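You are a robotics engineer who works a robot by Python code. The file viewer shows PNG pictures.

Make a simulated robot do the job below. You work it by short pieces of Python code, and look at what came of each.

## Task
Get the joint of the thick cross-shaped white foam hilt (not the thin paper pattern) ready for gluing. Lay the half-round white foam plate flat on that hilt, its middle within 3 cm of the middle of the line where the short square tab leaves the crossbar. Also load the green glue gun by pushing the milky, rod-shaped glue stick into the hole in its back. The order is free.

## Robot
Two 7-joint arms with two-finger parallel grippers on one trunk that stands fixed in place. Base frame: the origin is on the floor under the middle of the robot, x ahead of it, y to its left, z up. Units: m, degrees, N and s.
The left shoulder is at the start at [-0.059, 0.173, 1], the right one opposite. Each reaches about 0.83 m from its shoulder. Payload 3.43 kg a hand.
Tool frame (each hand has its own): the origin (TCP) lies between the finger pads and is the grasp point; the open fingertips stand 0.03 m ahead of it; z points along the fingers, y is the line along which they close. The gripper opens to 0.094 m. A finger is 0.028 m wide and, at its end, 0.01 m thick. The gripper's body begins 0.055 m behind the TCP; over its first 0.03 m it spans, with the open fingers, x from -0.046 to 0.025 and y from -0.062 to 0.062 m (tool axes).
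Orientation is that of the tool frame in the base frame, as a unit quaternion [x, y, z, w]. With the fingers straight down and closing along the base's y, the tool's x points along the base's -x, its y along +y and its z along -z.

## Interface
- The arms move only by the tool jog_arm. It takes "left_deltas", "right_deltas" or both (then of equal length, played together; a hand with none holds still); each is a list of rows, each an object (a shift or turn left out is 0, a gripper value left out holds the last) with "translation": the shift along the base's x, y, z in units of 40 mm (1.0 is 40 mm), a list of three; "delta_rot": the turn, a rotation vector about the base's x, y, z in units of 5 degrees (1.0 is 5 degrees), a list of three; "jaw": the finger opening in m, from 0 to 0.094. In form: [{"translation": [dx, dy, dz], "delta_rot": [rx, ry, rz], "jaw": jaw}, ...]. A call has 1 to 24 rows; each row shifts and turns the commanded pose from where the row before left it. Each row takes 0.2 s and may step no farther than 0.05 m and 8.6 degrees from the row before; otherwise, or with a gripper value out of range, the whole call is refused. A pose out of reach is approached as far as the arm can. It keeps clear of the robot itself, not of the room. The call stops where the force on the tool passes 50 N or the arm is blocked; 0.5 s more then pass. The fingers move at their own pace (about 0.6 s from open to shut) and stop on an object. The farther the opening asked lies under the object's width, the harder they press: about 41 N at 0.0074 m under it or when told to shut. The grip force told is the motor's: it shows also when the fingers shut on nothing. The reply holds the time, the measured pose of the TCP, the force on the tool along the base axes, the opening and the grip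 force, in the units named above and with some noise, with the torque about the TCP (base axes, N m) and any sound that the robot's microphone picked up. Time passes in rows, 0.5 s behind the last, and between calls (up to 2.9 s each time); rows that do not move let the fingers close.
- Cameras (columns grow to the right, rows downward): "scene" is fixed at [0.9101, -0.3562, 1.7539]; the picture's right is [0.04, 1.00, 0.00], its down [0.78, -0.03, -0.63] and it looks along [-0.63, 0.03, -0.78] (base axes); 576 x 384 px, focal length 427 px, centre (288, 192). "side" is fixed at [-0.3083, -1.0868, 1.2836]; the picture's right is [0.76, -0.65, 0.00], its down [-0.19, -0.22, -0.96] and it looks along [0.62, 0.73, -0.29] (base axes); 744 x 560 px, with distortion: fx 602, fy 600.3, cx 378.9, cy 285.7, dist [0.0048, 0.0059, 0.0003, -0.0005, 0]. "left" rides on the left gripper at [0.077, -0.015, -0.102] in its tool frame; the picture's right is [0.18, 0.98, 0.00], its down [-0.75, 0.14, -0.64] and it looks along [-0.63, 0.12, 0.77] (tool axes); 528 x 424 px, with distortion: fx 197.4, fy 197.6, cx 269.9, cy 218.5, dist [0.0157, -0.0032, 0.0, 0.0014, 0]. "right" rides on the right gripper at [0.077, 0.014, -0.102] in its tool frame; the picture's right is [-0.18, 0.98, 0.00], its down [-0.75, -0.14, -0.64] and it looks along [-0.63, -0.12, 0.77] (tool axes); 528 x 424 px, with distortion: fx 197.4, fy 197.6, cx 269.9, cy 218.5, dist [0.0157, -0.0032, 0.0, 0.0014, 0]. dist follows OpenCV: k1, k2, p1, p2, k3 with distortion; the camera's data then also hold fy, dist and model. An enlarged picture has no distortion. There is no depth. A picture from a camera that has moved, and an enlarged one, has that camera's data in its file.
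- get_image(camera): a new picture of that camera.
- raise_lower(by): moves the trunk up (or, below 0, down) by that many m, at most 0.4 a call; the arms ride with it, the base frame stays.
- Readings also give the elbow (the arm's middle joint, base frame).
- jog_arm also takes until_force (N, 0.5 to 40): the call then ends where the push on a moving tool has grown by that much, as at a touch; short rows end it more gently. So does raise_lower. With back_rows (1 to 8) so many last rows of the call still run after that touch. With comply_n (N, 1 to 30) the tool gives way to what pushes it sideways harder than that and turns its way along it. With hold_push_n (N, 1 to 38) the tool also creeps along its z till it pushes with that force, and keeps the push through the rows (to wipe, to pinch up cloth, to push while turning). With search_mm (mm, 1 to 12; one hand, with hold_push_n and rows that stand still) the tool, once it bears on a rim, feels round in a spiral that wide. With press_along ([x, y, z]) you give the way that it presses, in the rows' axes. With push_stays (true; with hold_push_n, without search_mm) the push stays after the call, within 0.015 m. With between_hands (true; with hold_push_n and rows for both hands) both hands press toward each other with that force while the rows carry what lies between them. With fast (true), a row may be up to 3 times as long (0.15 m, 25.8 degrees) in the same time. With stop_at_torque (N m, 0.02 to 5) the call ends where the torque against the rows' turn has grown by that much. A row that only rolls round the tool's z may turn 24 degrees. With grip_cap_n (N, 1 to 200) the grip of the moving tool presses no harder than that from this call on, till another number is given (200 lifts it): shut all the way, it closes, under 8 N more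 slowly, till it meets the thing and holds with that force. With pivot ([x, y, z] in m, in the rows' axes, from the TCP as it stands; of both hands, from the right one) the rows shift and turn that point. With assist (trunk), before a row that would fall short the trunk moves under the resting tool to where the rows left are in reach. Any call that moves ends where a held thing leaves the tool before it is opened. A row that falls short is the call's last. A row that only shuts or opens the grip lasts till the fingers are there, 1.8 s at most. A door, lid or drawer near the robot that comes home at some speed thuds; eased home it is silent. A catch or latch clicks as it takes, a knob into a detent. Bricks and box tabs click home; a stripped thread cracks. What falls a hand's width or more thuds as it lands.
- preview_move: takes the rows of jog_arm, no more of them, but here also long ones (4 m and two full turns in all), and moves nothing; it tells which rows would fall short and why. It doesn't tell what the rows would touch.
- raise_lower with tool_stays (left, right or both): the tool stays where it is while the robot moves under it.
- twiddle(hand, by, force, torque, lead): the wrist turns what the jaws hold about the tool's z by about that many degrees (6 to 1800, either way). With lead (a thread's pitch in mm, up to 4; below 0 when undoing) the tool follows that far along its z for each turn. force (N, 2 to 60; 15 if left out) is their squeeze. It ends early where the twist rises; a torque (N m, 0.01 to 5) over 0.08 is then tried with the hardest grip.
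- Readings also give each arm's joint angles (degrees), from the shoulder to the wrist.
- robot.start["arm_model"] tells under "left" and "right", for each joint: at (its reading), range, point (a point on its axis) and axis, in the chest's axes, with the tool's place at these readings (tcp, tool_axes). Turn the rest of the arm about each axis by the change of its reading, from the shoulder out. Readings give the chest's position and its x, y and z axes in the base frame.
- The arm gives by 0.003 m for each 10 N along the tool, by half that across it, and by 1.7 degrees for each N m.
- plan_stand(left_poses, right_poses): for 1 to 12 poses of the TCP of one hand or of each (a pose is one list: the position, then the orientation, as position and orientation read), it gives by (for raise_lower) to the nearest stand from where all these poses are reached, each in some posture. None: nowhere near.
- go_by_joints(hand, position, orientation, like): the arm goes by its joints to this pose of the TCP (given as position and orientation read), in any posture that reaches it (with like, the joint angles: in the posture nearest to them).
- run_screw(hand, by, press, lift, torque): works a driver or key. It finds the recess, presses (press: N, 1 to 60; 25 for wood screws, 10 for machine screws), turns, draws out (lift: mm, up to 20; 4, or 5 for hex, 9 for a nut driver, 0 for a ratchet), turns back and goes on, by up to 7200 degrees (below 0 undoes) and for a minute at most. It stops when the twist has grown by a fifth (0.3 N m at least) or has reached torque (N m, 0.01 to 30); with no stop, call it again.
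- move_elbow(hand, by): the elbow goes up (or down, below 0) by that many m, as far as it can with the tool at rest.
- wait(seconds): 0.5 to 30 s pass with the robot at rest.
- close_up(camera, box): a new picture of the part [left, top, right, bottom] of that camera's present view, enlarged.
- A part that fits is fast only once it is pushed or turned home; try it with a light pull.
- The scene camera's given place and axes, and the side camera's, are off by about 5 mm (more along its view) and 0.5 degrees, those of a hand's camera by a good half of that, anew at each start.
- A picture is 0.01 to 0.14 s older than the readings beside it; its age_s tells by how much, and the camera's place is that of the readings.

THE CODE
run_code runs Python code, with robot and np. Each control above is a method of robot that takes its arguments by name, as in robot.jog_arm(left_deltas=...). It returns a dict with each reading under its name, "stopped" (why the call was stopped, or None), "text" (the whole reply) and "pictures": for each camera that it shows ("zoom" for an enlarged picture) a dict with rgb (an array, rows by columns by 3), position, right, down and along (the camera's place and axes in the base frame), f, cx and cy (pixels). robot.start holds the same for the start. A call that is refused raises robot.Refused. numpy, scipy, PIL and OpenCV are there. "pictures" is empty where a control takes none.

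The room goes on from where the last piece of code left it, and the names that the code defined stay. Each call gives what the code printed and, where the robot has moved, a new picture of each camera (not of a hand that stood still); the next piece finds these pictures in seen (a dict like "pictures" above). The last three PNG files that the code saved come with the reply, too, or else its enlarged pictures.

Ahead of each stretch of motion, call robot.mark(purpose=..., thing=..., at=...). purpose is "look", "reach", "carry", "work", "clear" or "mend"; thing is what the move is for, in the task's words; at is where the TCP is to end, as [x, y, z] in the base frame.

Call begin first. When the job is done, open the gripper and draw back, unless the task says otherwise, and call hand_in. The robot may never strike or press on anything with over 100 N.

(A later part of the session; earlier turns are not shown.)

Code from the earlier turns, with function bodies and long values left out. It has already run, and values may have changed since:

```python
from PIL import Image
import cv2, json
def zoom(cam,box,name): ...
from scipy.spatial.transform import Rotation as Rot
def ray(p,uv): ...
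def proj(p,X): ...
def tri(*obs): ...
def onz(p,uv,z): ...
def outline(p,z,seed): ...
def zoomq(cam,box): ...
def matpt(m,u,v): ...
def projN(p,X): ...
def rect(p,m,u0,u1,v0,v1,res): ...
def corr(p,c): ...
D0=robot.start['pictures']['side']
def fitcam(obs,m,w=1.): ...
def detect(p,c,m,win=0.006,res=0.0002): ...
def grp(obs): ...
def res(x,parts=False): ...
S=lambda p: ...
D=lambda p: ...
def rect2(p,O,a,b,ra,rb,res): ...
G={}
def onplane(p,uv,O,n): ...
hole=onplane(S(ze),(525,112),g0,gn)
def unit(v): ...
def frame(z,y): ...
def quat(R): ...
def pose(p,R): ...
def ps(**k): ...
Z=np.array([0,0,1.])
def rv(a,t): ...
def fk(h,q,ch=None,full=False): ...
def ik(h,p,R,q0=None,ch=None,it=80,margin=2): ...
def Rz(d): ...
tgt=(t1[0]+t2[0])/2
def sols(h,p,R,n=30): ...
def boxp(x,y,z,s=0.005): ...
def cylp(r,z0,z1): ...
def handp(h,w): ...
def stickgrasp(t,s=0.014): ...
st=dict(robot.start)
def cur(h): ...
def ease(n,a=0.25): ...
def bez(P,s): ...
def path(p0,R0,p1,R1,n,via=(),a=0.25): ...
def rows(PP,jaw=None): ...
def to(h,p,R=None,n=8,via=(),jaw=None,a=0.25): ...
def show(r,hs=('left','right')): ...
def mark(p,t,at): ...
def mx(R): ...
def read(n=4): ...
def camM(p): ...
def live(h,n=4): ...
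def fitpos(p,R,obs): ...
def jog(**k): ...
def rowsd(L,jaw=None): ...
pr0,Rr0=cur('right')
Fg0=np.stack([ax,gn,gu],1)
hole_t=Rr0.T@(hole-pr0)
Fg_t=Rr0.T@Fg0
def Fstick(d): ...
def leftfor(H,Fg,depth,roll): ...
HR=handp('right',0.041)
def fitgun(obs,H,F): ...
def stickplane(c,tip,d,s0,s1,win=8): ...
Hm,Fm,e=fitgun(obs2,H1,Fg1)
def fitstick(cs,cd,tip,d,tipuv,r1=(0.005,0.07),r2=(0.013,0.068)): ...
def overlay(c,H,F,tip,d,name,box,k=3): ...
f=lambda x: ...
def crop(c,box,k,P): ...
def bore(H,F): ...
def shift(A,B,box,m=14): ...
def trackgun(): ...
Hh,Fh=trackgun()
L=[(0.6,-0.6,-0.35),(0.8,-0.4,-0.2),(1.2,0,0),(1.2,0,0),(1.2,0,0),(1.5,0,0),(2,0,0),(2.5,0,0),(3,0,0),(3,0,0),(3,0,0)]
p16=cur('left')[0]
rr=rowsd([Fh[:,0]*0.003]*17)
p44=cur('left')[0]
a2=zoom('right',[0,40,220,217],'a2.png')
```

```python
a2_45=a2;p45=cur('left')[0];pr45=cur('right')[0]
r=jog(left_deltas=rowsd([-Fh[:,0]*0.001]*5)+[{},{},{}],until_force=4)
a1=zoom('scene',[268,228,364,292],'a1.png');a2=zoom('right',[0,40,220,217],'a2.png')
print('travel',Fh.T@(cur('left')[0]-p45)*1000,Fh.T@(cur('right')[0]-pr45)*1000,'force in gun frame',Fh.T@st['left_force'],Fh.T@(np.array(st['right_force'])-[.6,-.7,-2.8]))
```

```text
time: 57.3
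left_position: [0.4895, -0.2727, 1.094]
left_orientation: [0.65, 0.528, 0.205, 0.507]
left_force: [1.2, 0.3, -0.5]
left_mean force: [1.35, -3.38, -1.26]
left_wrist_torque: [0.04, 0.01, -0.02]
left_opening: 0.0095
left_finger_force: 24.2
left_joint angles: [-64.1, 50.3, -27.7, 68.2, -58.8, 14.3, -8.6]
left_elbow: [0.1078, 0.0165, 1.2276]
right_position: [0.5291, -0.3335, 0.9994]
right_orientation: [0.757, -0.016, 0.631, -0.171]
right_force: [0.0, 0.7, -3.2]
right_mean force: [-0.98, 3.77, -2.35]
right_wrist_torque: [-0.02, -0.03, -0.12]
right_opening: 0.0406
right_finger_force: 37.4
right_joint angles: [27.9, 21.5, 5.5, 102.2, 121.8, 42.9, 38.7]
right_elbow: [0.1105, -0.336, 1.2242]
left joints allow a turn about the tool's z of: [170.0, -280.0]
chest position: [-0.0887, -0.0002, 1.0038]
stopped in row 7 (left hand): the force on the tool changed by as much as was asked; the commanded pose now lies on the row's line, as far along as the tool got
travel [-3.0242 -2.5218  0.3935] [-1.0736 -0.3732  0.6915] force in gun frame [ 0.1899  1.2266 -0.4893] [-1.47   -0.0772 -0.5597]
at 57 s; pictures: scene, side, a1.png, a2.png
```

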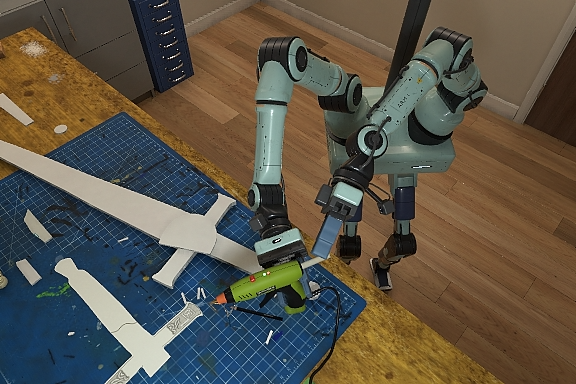

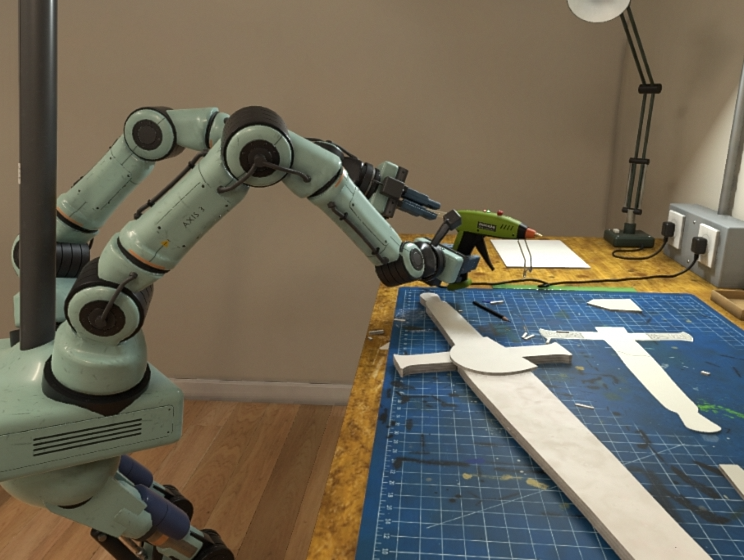

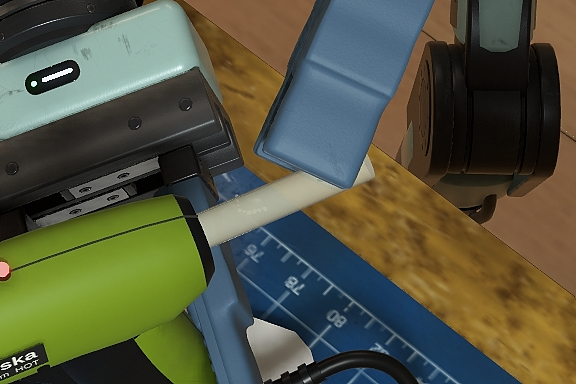

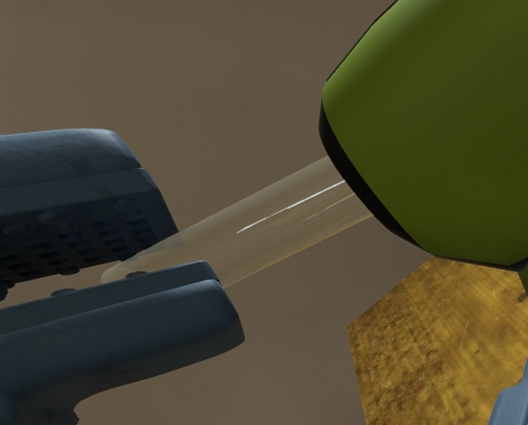

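```python
p,R=cur('left');pOut=p-0.07*R[:,2]-0.06*Fh[:,0]
mark('clear','glue stick',pOut)
rr=[{'jaw':0.03}]+to('left',pOut,n=8,via=[p-0.04*R[:,2]-0.01*Fh[:,0]])
print(robot.preview_move(left_deltas=rr)['text'])
r=jog(left_deltas=rr)
b3=zoom('scene',[208,240,328,320],'b3.png');b4=zoom('side',[425,185,559,286],'b4.png');b6=zoom('right',[130,0,450,256],'b6.png')
```

```text
every row is in reach
time: 60.0
left_position: [0.4143, -0.1871, 1.1276]
left_orientation: [0.65, 0.528, 0.205, 0.507]
left_force: [-0.1, 0.4, -0.1]
left_wrist_torque: [0.0, 0.01, 0.03]
left_opening: 0.0298
left_finger_force: 0.0
left_joint angles: [-92.2, 37.3, -58.9, 98.3, -67.9, 2.2, 7.1]
left_elbow: [0.0068, 0.0611, 1.2946]
right_position: [0.5288, -0.3337, 0.9995]
right_orientation: [0.756, -0.017, 0.631, -0.171]
right_force: [0.6, -0.5, -2.6]
right_wrist_torque: [0.02, 0.01, -0.09]
right_opening: 0.0406
right_finger_force: 37.4
right_joint angles: [28.0, 21.4, 5.5, 102.2, 121.8, 42.9, 38.8]
right_elbow: [0.1105, -0.336, 1.2242]
left joints allow a turn about the tool's z of: [190.0, -180.0]
chest position: [-0.0887, -0.0002, 1.0038]
at 60 s; pictures: scene, left, side, b3.png, b4.png, b6.png
```

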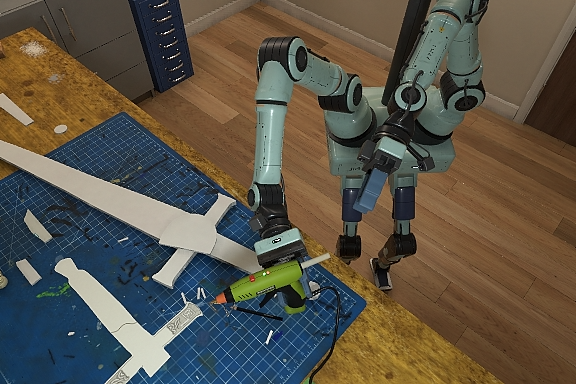

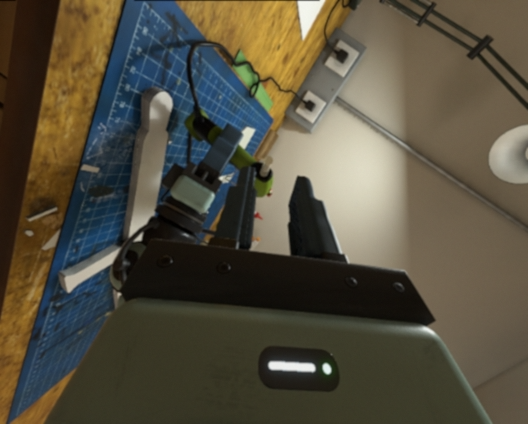

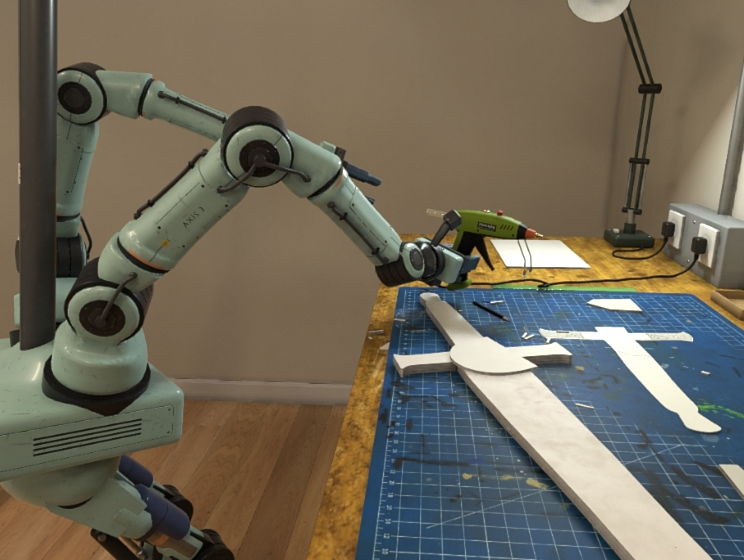

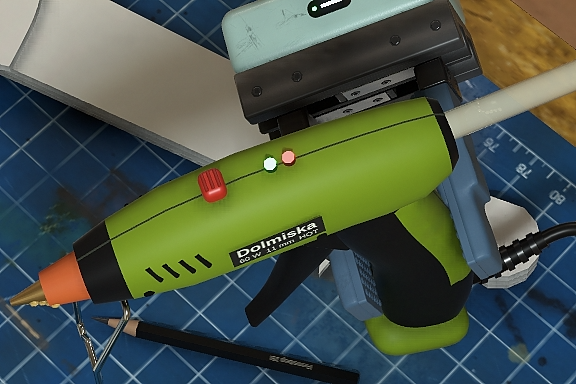

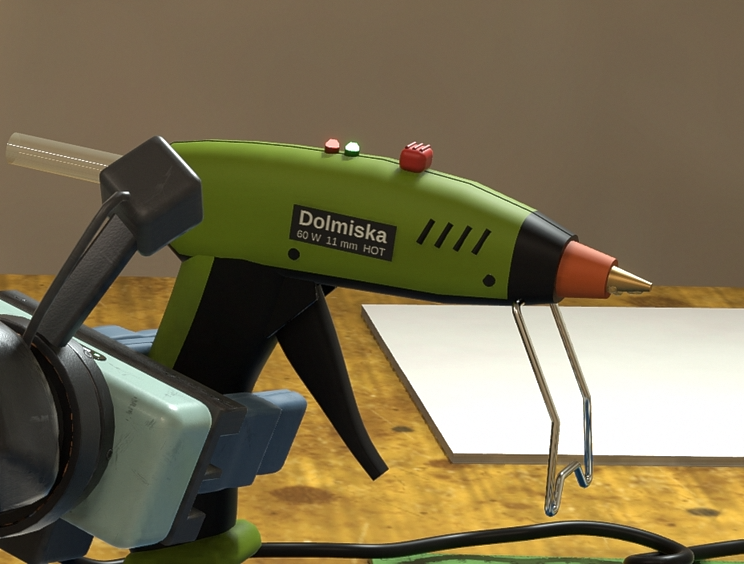

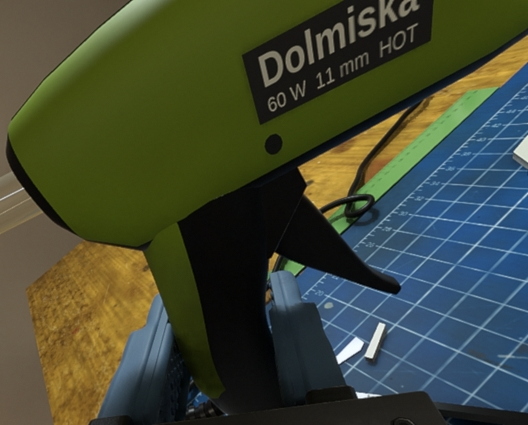

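```python
ob=[(S(b3),k,uv) for k,uv in dict(noz=(11,301),seamback=(434,115),ledR=(290,156),ledG=(271,163),seamfront=(109,238),orangetop=(76,256),trg=(253,324)).items()]+[(D(b4),k,uv) for k,uv in dict(noz=(653,287),ledR=(333,142),ledG=(353,145),seamback=(174,142),seamfront=(536,212),orangetop=(577,236),scr1=(293,254),scr2=(489,280),trg=(380,473)).items()]
H2,F2,e=fitgun(ob,Hm,Fm);print(e)
rear=onplane(D(b4),(11,148),H2,F2[:,1]);print('stick rear in gun',F2.T@(rear-bore(H2,F2)[0])*1000)
p,R=cur('right');hole_t2=R.T@(H2-p);Fg_t2=R.T@F2
print('in-hand change',(hole_t2-hole_t)*1000,np.degrees(Rot.from_matrix(Fg_t2@Fg_t.T).as_rotvec()))
Rb=Fg0@Fg_t2.T;pb=hole+[-0.003,0.0,0]-Rb@hole_t2;print(pb,pr0,Rb[:,2],np.linalg.norm(pb-0.205*Rb[:,2]-[-0.0592,-0.1734,0.9994]),(HR@Rb.T+pb)[:,2].min())
PP=path(p,R,pb+0.008*Z,Rb,15,via=[pb+0.04*Z]);t_=robot.preview_move(right_deltas=rows(PP+[(pb-0.003*Z,Rb)]))['text'];print(t_)
```

```text
[-1.5  0.5 -0.5  0.3 -0.7  0.1 -0.6 -0.3 -0.4  0.6  0.2  4.2  0.2 -0.4
 -3.1 -0.  -2.4  0.4 -1.9  0.2  1.3 -1.9 -4.1 -1.8 -6.5 -0.3  0.9 -0.8
 -0.1  0.4  2.3  3.4]
stick rear in gun [-56.6471   0.5437  -0.8865]
in-hand change [-1.4325 -0.8443 -2.2025] [-0.6435  2.3541 -1.2021]
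[ 0.6292 -0.4325  0.9635] [ 0.6324 -0.4327  0.9626] [ 0.9485  0.2541 -0.1893] 0.5838282325012363 0.9235627244444813
every row is in reach
at 60 s; pictures: scene, side
```

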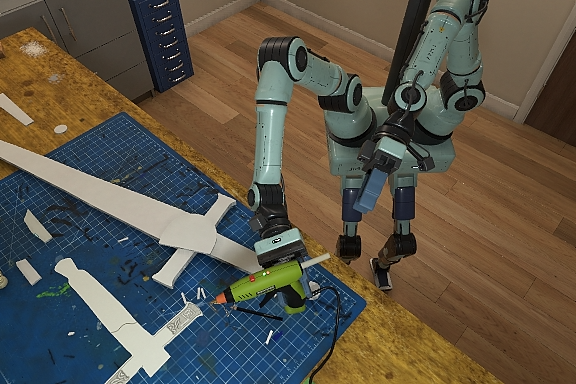

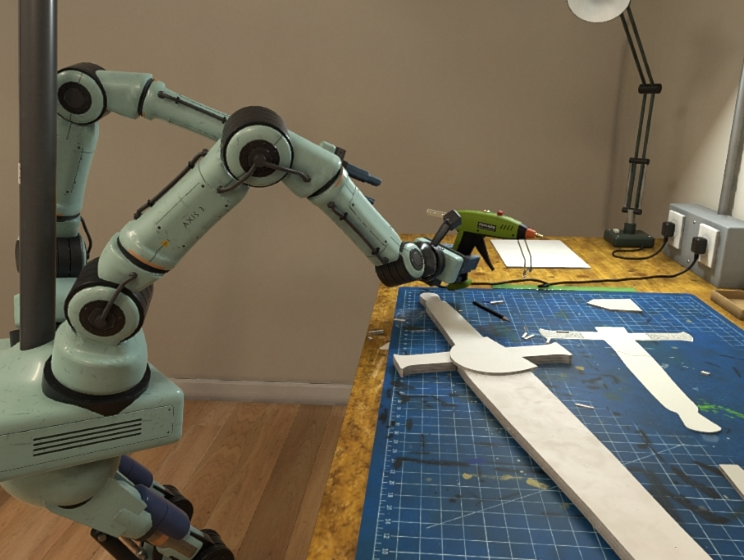

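```python
SHOW=1
mark('carry','green glue gun',pb)
r=jog(right_deltas=rows(PP))
b3=zoom('scene',[145,290,286,384],'b3.png');b4=zoom('side',[495,218,635,323],'b4.png')
```

```text
time: 63.4
right_position: [0.6295, -0.4322, 0.9709]
right_orientation: [0.759, -0.133, 0.577, -0.272]
right_force: [-1.0, -0.2, -2.0]
right_wrist_torque: [0.13, 0.06, 0.04]
right_opening: 0.0408
right_finger_force: 36.9
right_joint angles: [29.3, 45.7, 1.8, 54.3, 88.4, 40.6, 97.1]
right_elbow: [0.1813, -0.3572, 1.1103]
right joints allow a turn about the tool's z of: [70.0, -270.0]
chest position: [-0.0887, -0.0001, 1.0038]
at 63 s; pictures: scene, right, side, b3.png, b4.png
```

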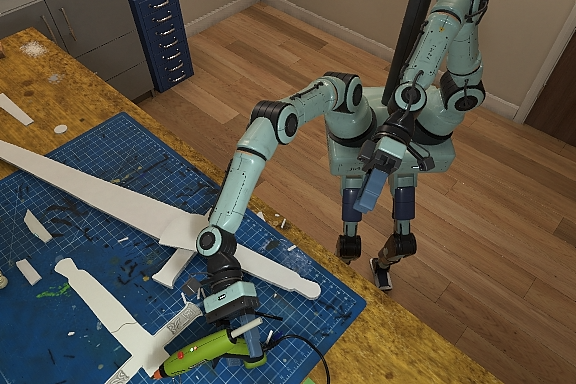

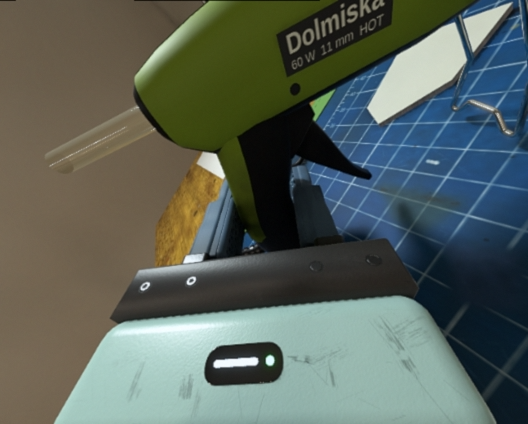

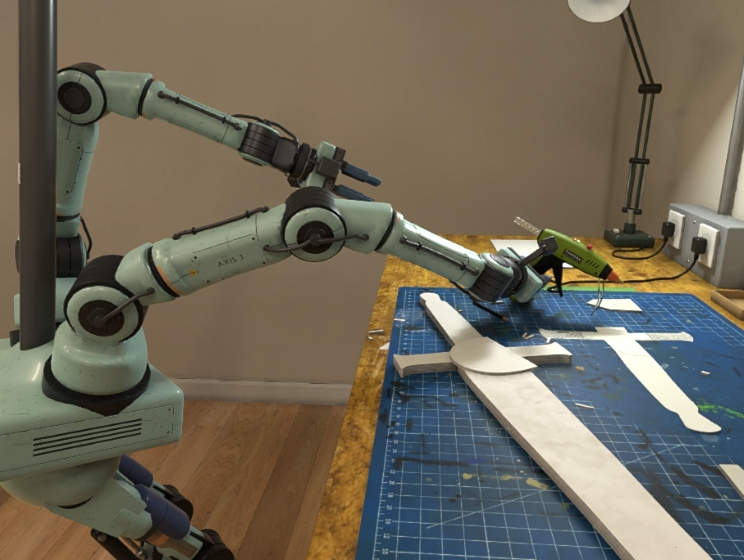

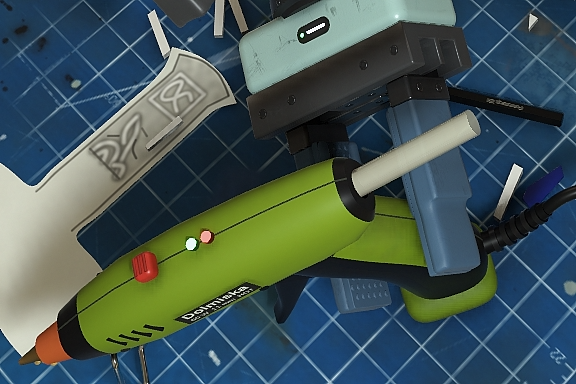

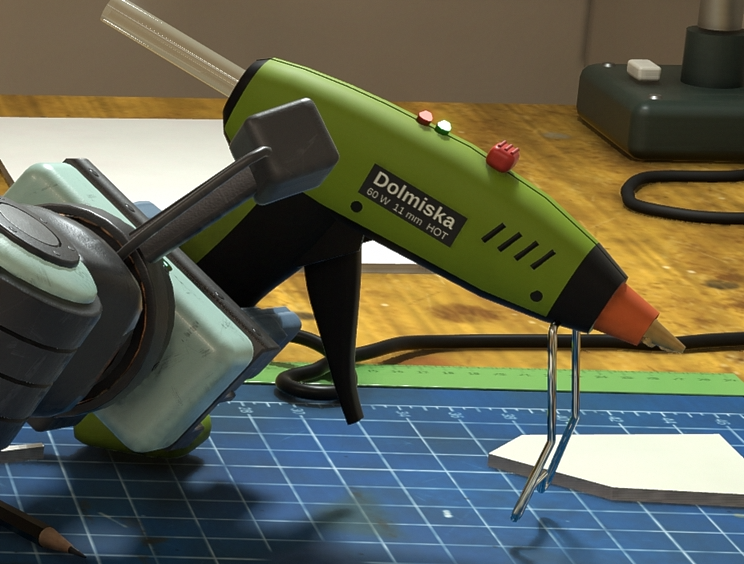

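```python
ob=[(S(b3),k,uv) for k,uv in dict(noz=(19,362),seamback=(334,181),ledR=(207,235),ledG=(191,243),seamfront=(78,313),orangetop=(59,329),trg=(282,321)).items()]+[(D(b4),k,uv) for k,uv in dict(noz=(684,349),ledR=(425,115),ledG=(444,124),seamback=(273,59),seamfront=(599,243),orangetop=(626,278),scr1=(356,207),scr2=(537,296),trg=(354,422)).items()]
H3,F3,e=fitgun(ob,hole+0.008*Z,Fg0);er=Rot.from_matrix(F3@Fg0.T).as_rotvec();print((H3-hole)*1000,np.degrees(er),e)
if np.degrees(np.linalg.norm(er[:2]))<2:
    rr=rowsd([[0,0,-0.002]]*3+[[0,0,-0.001]]*6)
    for k in range(3):rr[k]['delta_rot']=(-np.degrees(er)*[1,1,0]/15).tolist()
    r=jog(right_deltas=rr,until_force=3.5)
    b4=zoom('side',[495,218,635,323],'b4.png')
```

```text
[-3.8306  1.4719  7.5676] [-0.2693 -0.4971  0.4343] [ 0.1  0.1 -0.8  0.5 -1.   0.4 -0.4 -0.1 -2.5  0.6 -1.9  1.4 -0.6 -0.4
 -0.3  0.4 -1.1 -0.5 -0.9  0.  -1.9 -0.5 -2.1  0.  -0.9  0.2  0.1 -0.2
 -0.6  0.1  2.4 -0. ]
time: 65.6
right_position: [0.6281, -0.4339, 0.9625]
right_orientation: [0.76, -0.134, 0.574, -0.275]
right_force: [0.1, -1.1, 0.5]
right_wrist_torque: [0.1, 0.09, -0.02]
right_opening: 0.0408
right_finger_force: 37.2
right_joint angles: [29.7, 46.5, 2.0, 53.9, 88.4, 40.8, 97.1]
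right_elbow: [0.1836, -0.3588, 1.108]
right joints allow a turn about the tool's z of: [70.0, -270.0]
chest position: [-0.0889, -0.0, 1.0038]
stopped in row 8 (right hand): the force on the tool changed by as much as was asked; the commanded pose now lies on the row's line, as far along as the tool got
at 66 s; pictures: scene, right, side, b4.png
```

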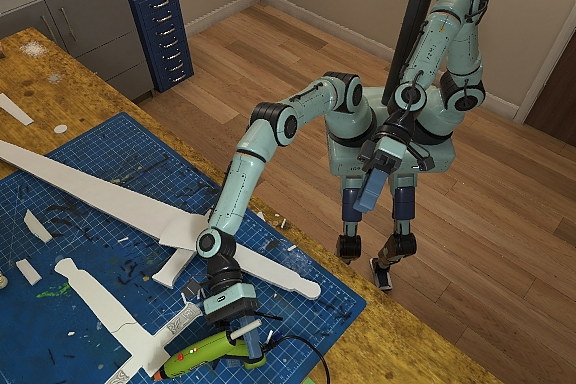

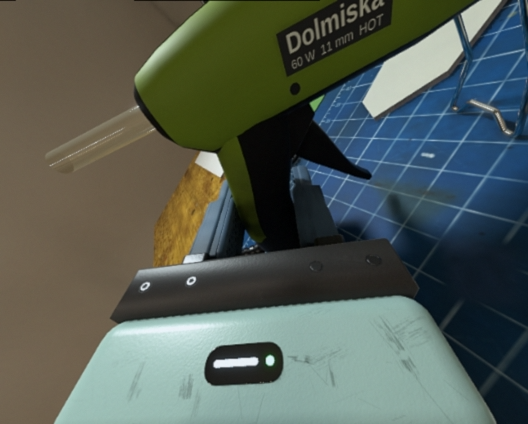

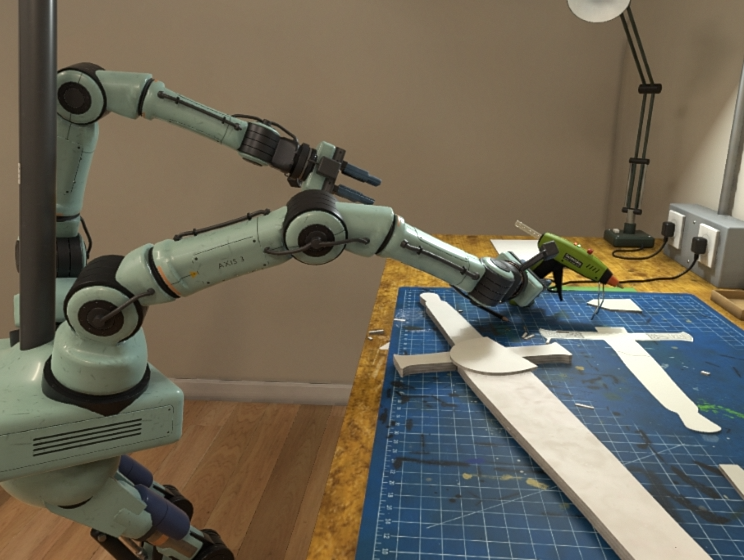

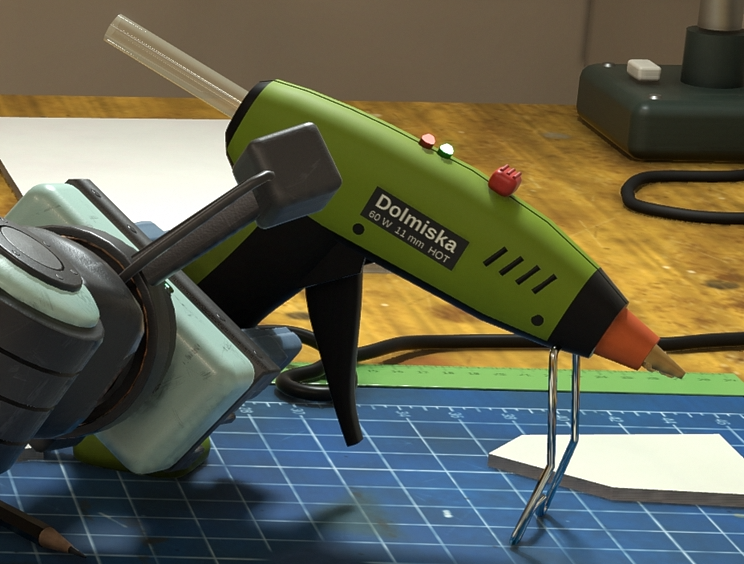

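```python
p,R=cur('right');pEndR=p-0.14*R[:,2]+0.06*Z
mark('clear','green glue gun',pEndR)
r=jog(right_deltas=[{'jaw':0.052}])
b3=zoom('scene',[145,290,286,384],'b3.png');b6=zoom('right',[130,0,450,256],'b6.png')
```

```text
time: 66.1
right_position: [0.6301, -0.4333, 0.9629]
right_orientation: [0.762, -0.136, 0.571, -0.273]
right_force: [-0.1, -0.4, 0.0]
right_mean force: [0.16, -0.55, 0.7]
right_wrist_torque: [0.02, 0.0, 0.01]
right_opening: 0.0517
right_finger_force: 0.0
right_joint angles: [29.4, 46.6, 1.5, 53.3, 87.6, 40.7, 98.4]
right_elbow: [0.186, -0.3582, 1.1064]
right joints allow a turn about the tool's z of: [70.0, -270.0]
chest position: [-0.0889, -0.0, 1.0038]
at 66 s; pictures: scene, right, side, b3.png, b6.png
```

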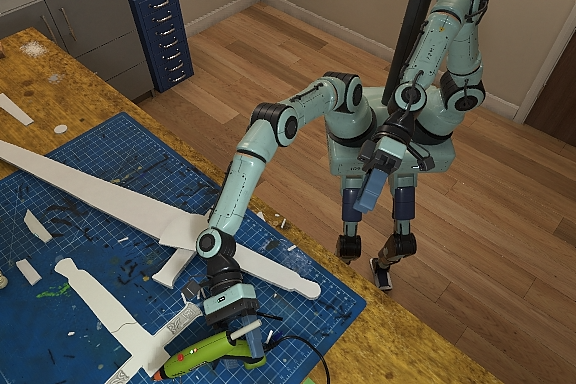

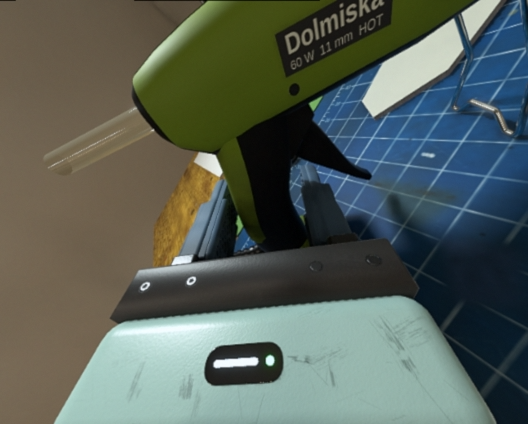

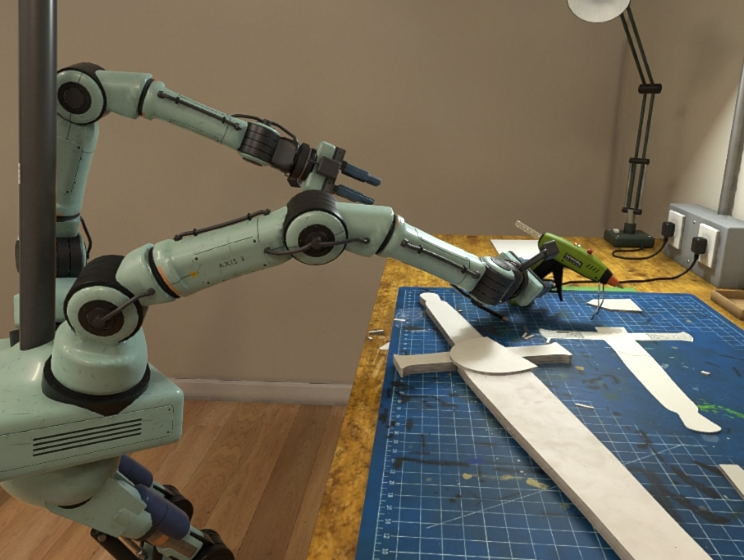

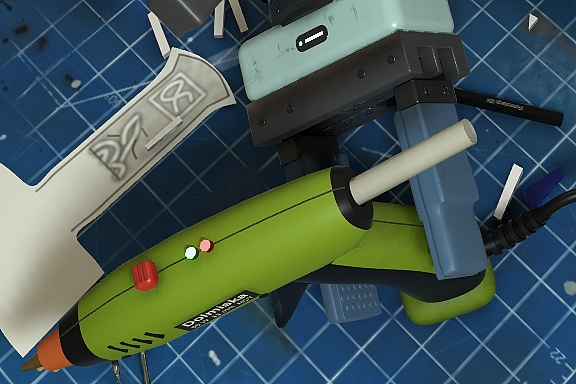

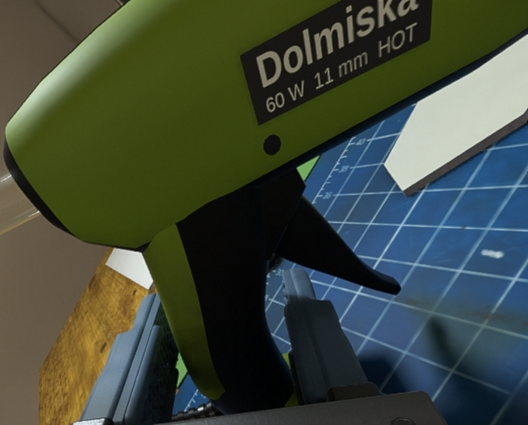

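```python
p,R=cur('right');z=R[:,2]
rr=rowsd([-z*a+Z*c for a,c in[(.004,0),(.009,0),(.012,0),(.014,0),(.016,.001),(.018,.005),(.02,.010),(.018,.014),(.014,.015),(.009,.011),(.004,.005)]])
rr[6]['jaw']=0.08
t_=robot.preview_move(right_deltas=rr)['text'];print(t_)
if t_.startswith('every'):r=jog(right_deltas=rr)
f1=zoom('scene',[130,190,400,370],'f1.png');f2=zoom('side',[440,200,680,380],'f2.png');f3=zoom('scene',[145,195,241,259],'f3.png')
```

```text
every row is in reach
time: 68.8
right_position: [0.5003, -0.4692, 1.0523]
right_orientation: [0.762, -0.138, 0.571, -0.273]
right_force: [-1.5, 0.6, -0.3]
right_wrist_torque: [0.03, -0.02, -0.02]
right_opening: 0.0795
right_finger_force: 0.0
right_joint angles: [40.2, 20.5, 2.1, 82.7, 89.4, 50.3, 93.7]
right_elbow: [0.087, -0.3581, 1.2206]
right joints allow a turn about the tool's z of: [80.0, -260.0]
chest position: [-0.0889, -0.0, 1.0038]
at 69 s; pictures: scene, right, side, f1.png, f2.png, f3.png
```

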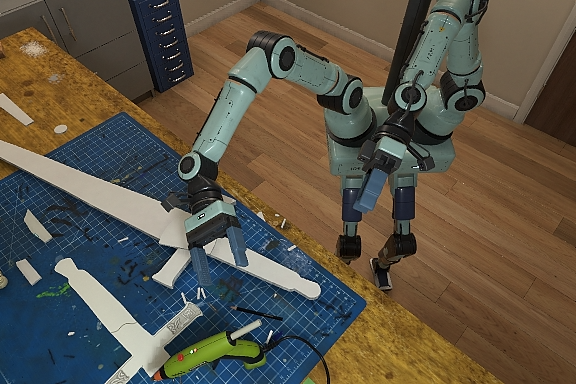

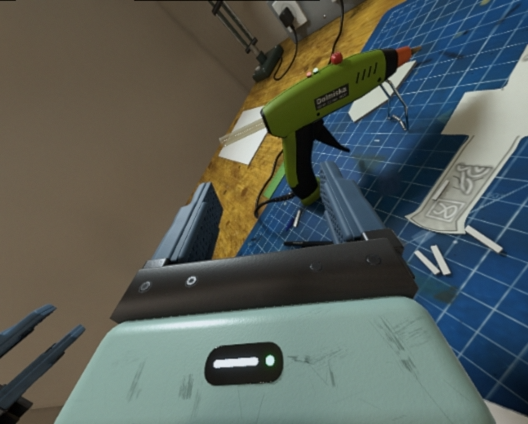

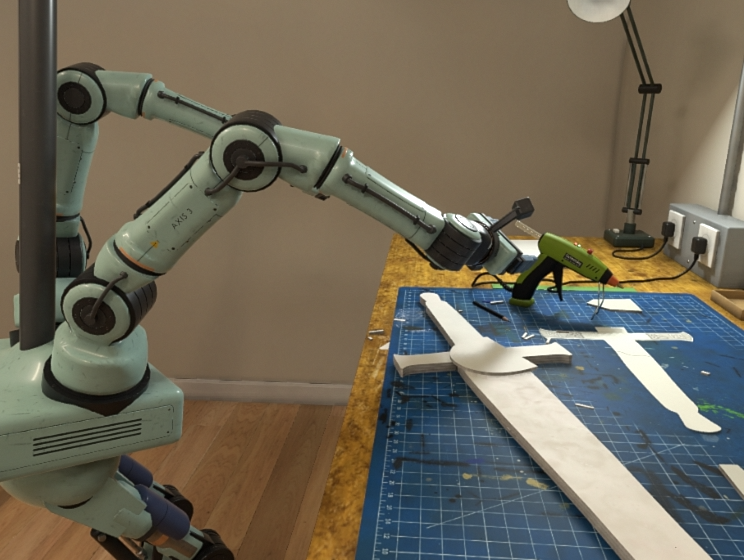

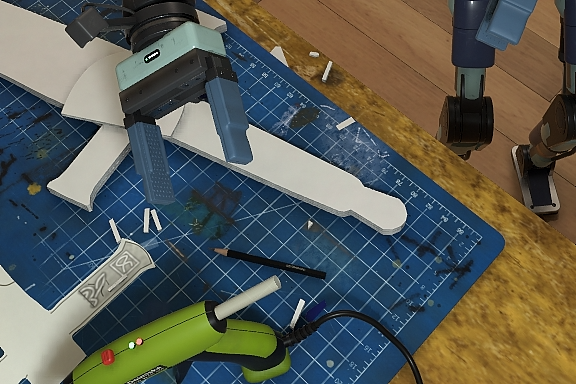

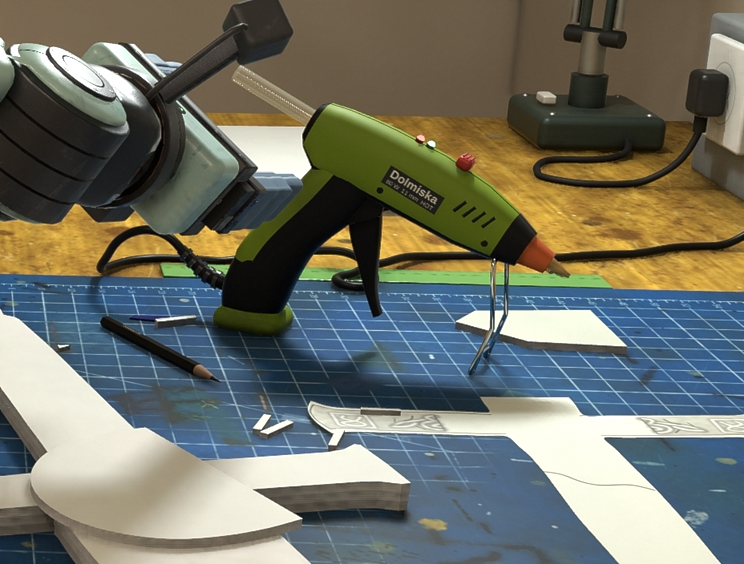

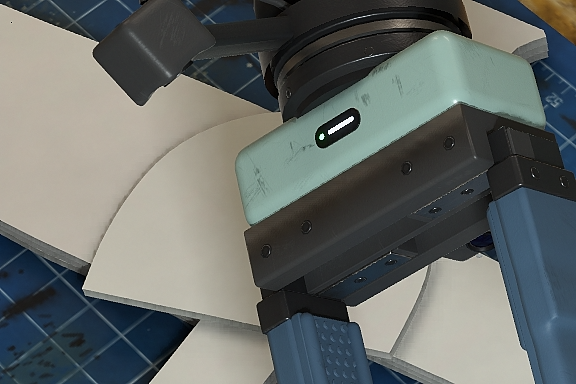

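```python
k1=onz(S(f3),(82,289),0.9224);k2=onz(S(f3),(391,353),0.9224);com=(k1+k2)/2+0.0455*np.cross(Z,unit(k2-k1));print('plate off mm',(com-tgt)*1000)
rear,e=tri((S(f1),(277,281)),(D(f2),(237,72)));led,e2=tri((S(f1),(140,342)),(D(f2),(421,137)));dg=led-G['ledR']
print('gun moved mm',dg*1000,'stick rear',Fg0.T@(rear-hole-dg)*1000,e,e2)
now=robot.get_image(camera='side')['pictures']['side']['rgb']
Image.fromarray(cv2.resize(np.hstack([D0['rgb'][200:560,350:744],now[200:560,350:744]]),None,fx=1.6,fy=1.6)).save('cmp.png')
```

```text
plate off mm [1.9866 3.0041 4.7322]
gun moved mm [-1.4575  0.3324 -0.0203] stick rear [-54.8213  -3.3246  -0.0341] [0.3, 0.3] [0.4, 0.4]
at 69 s; pictures: cmp.png
```

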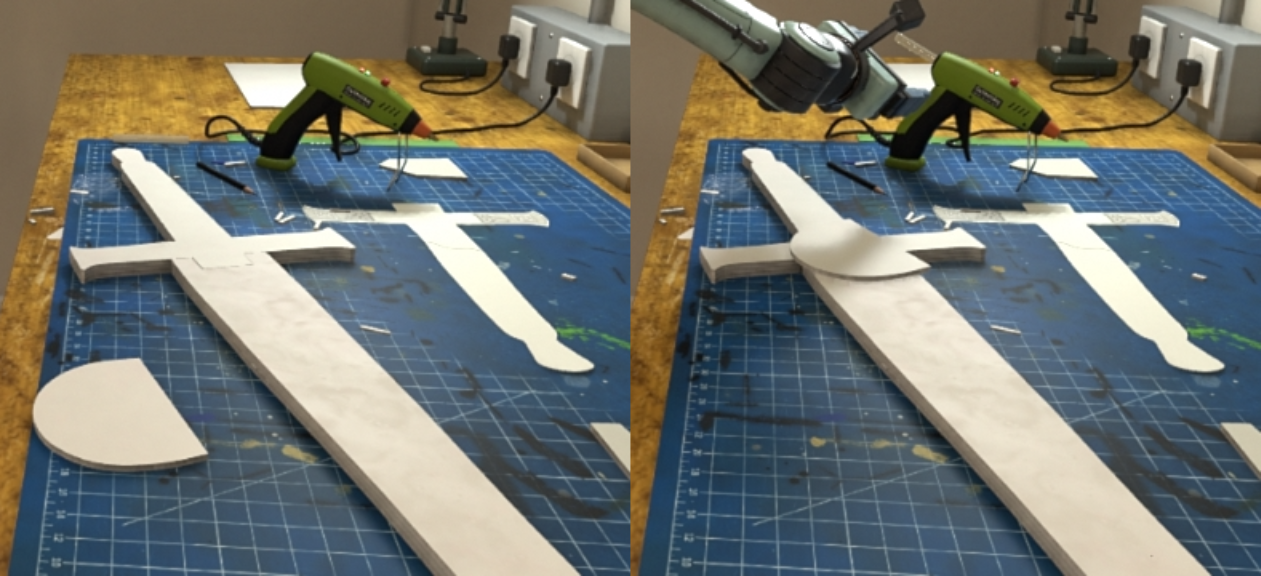

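Request:
hand_in()

```text
Handed in.
```

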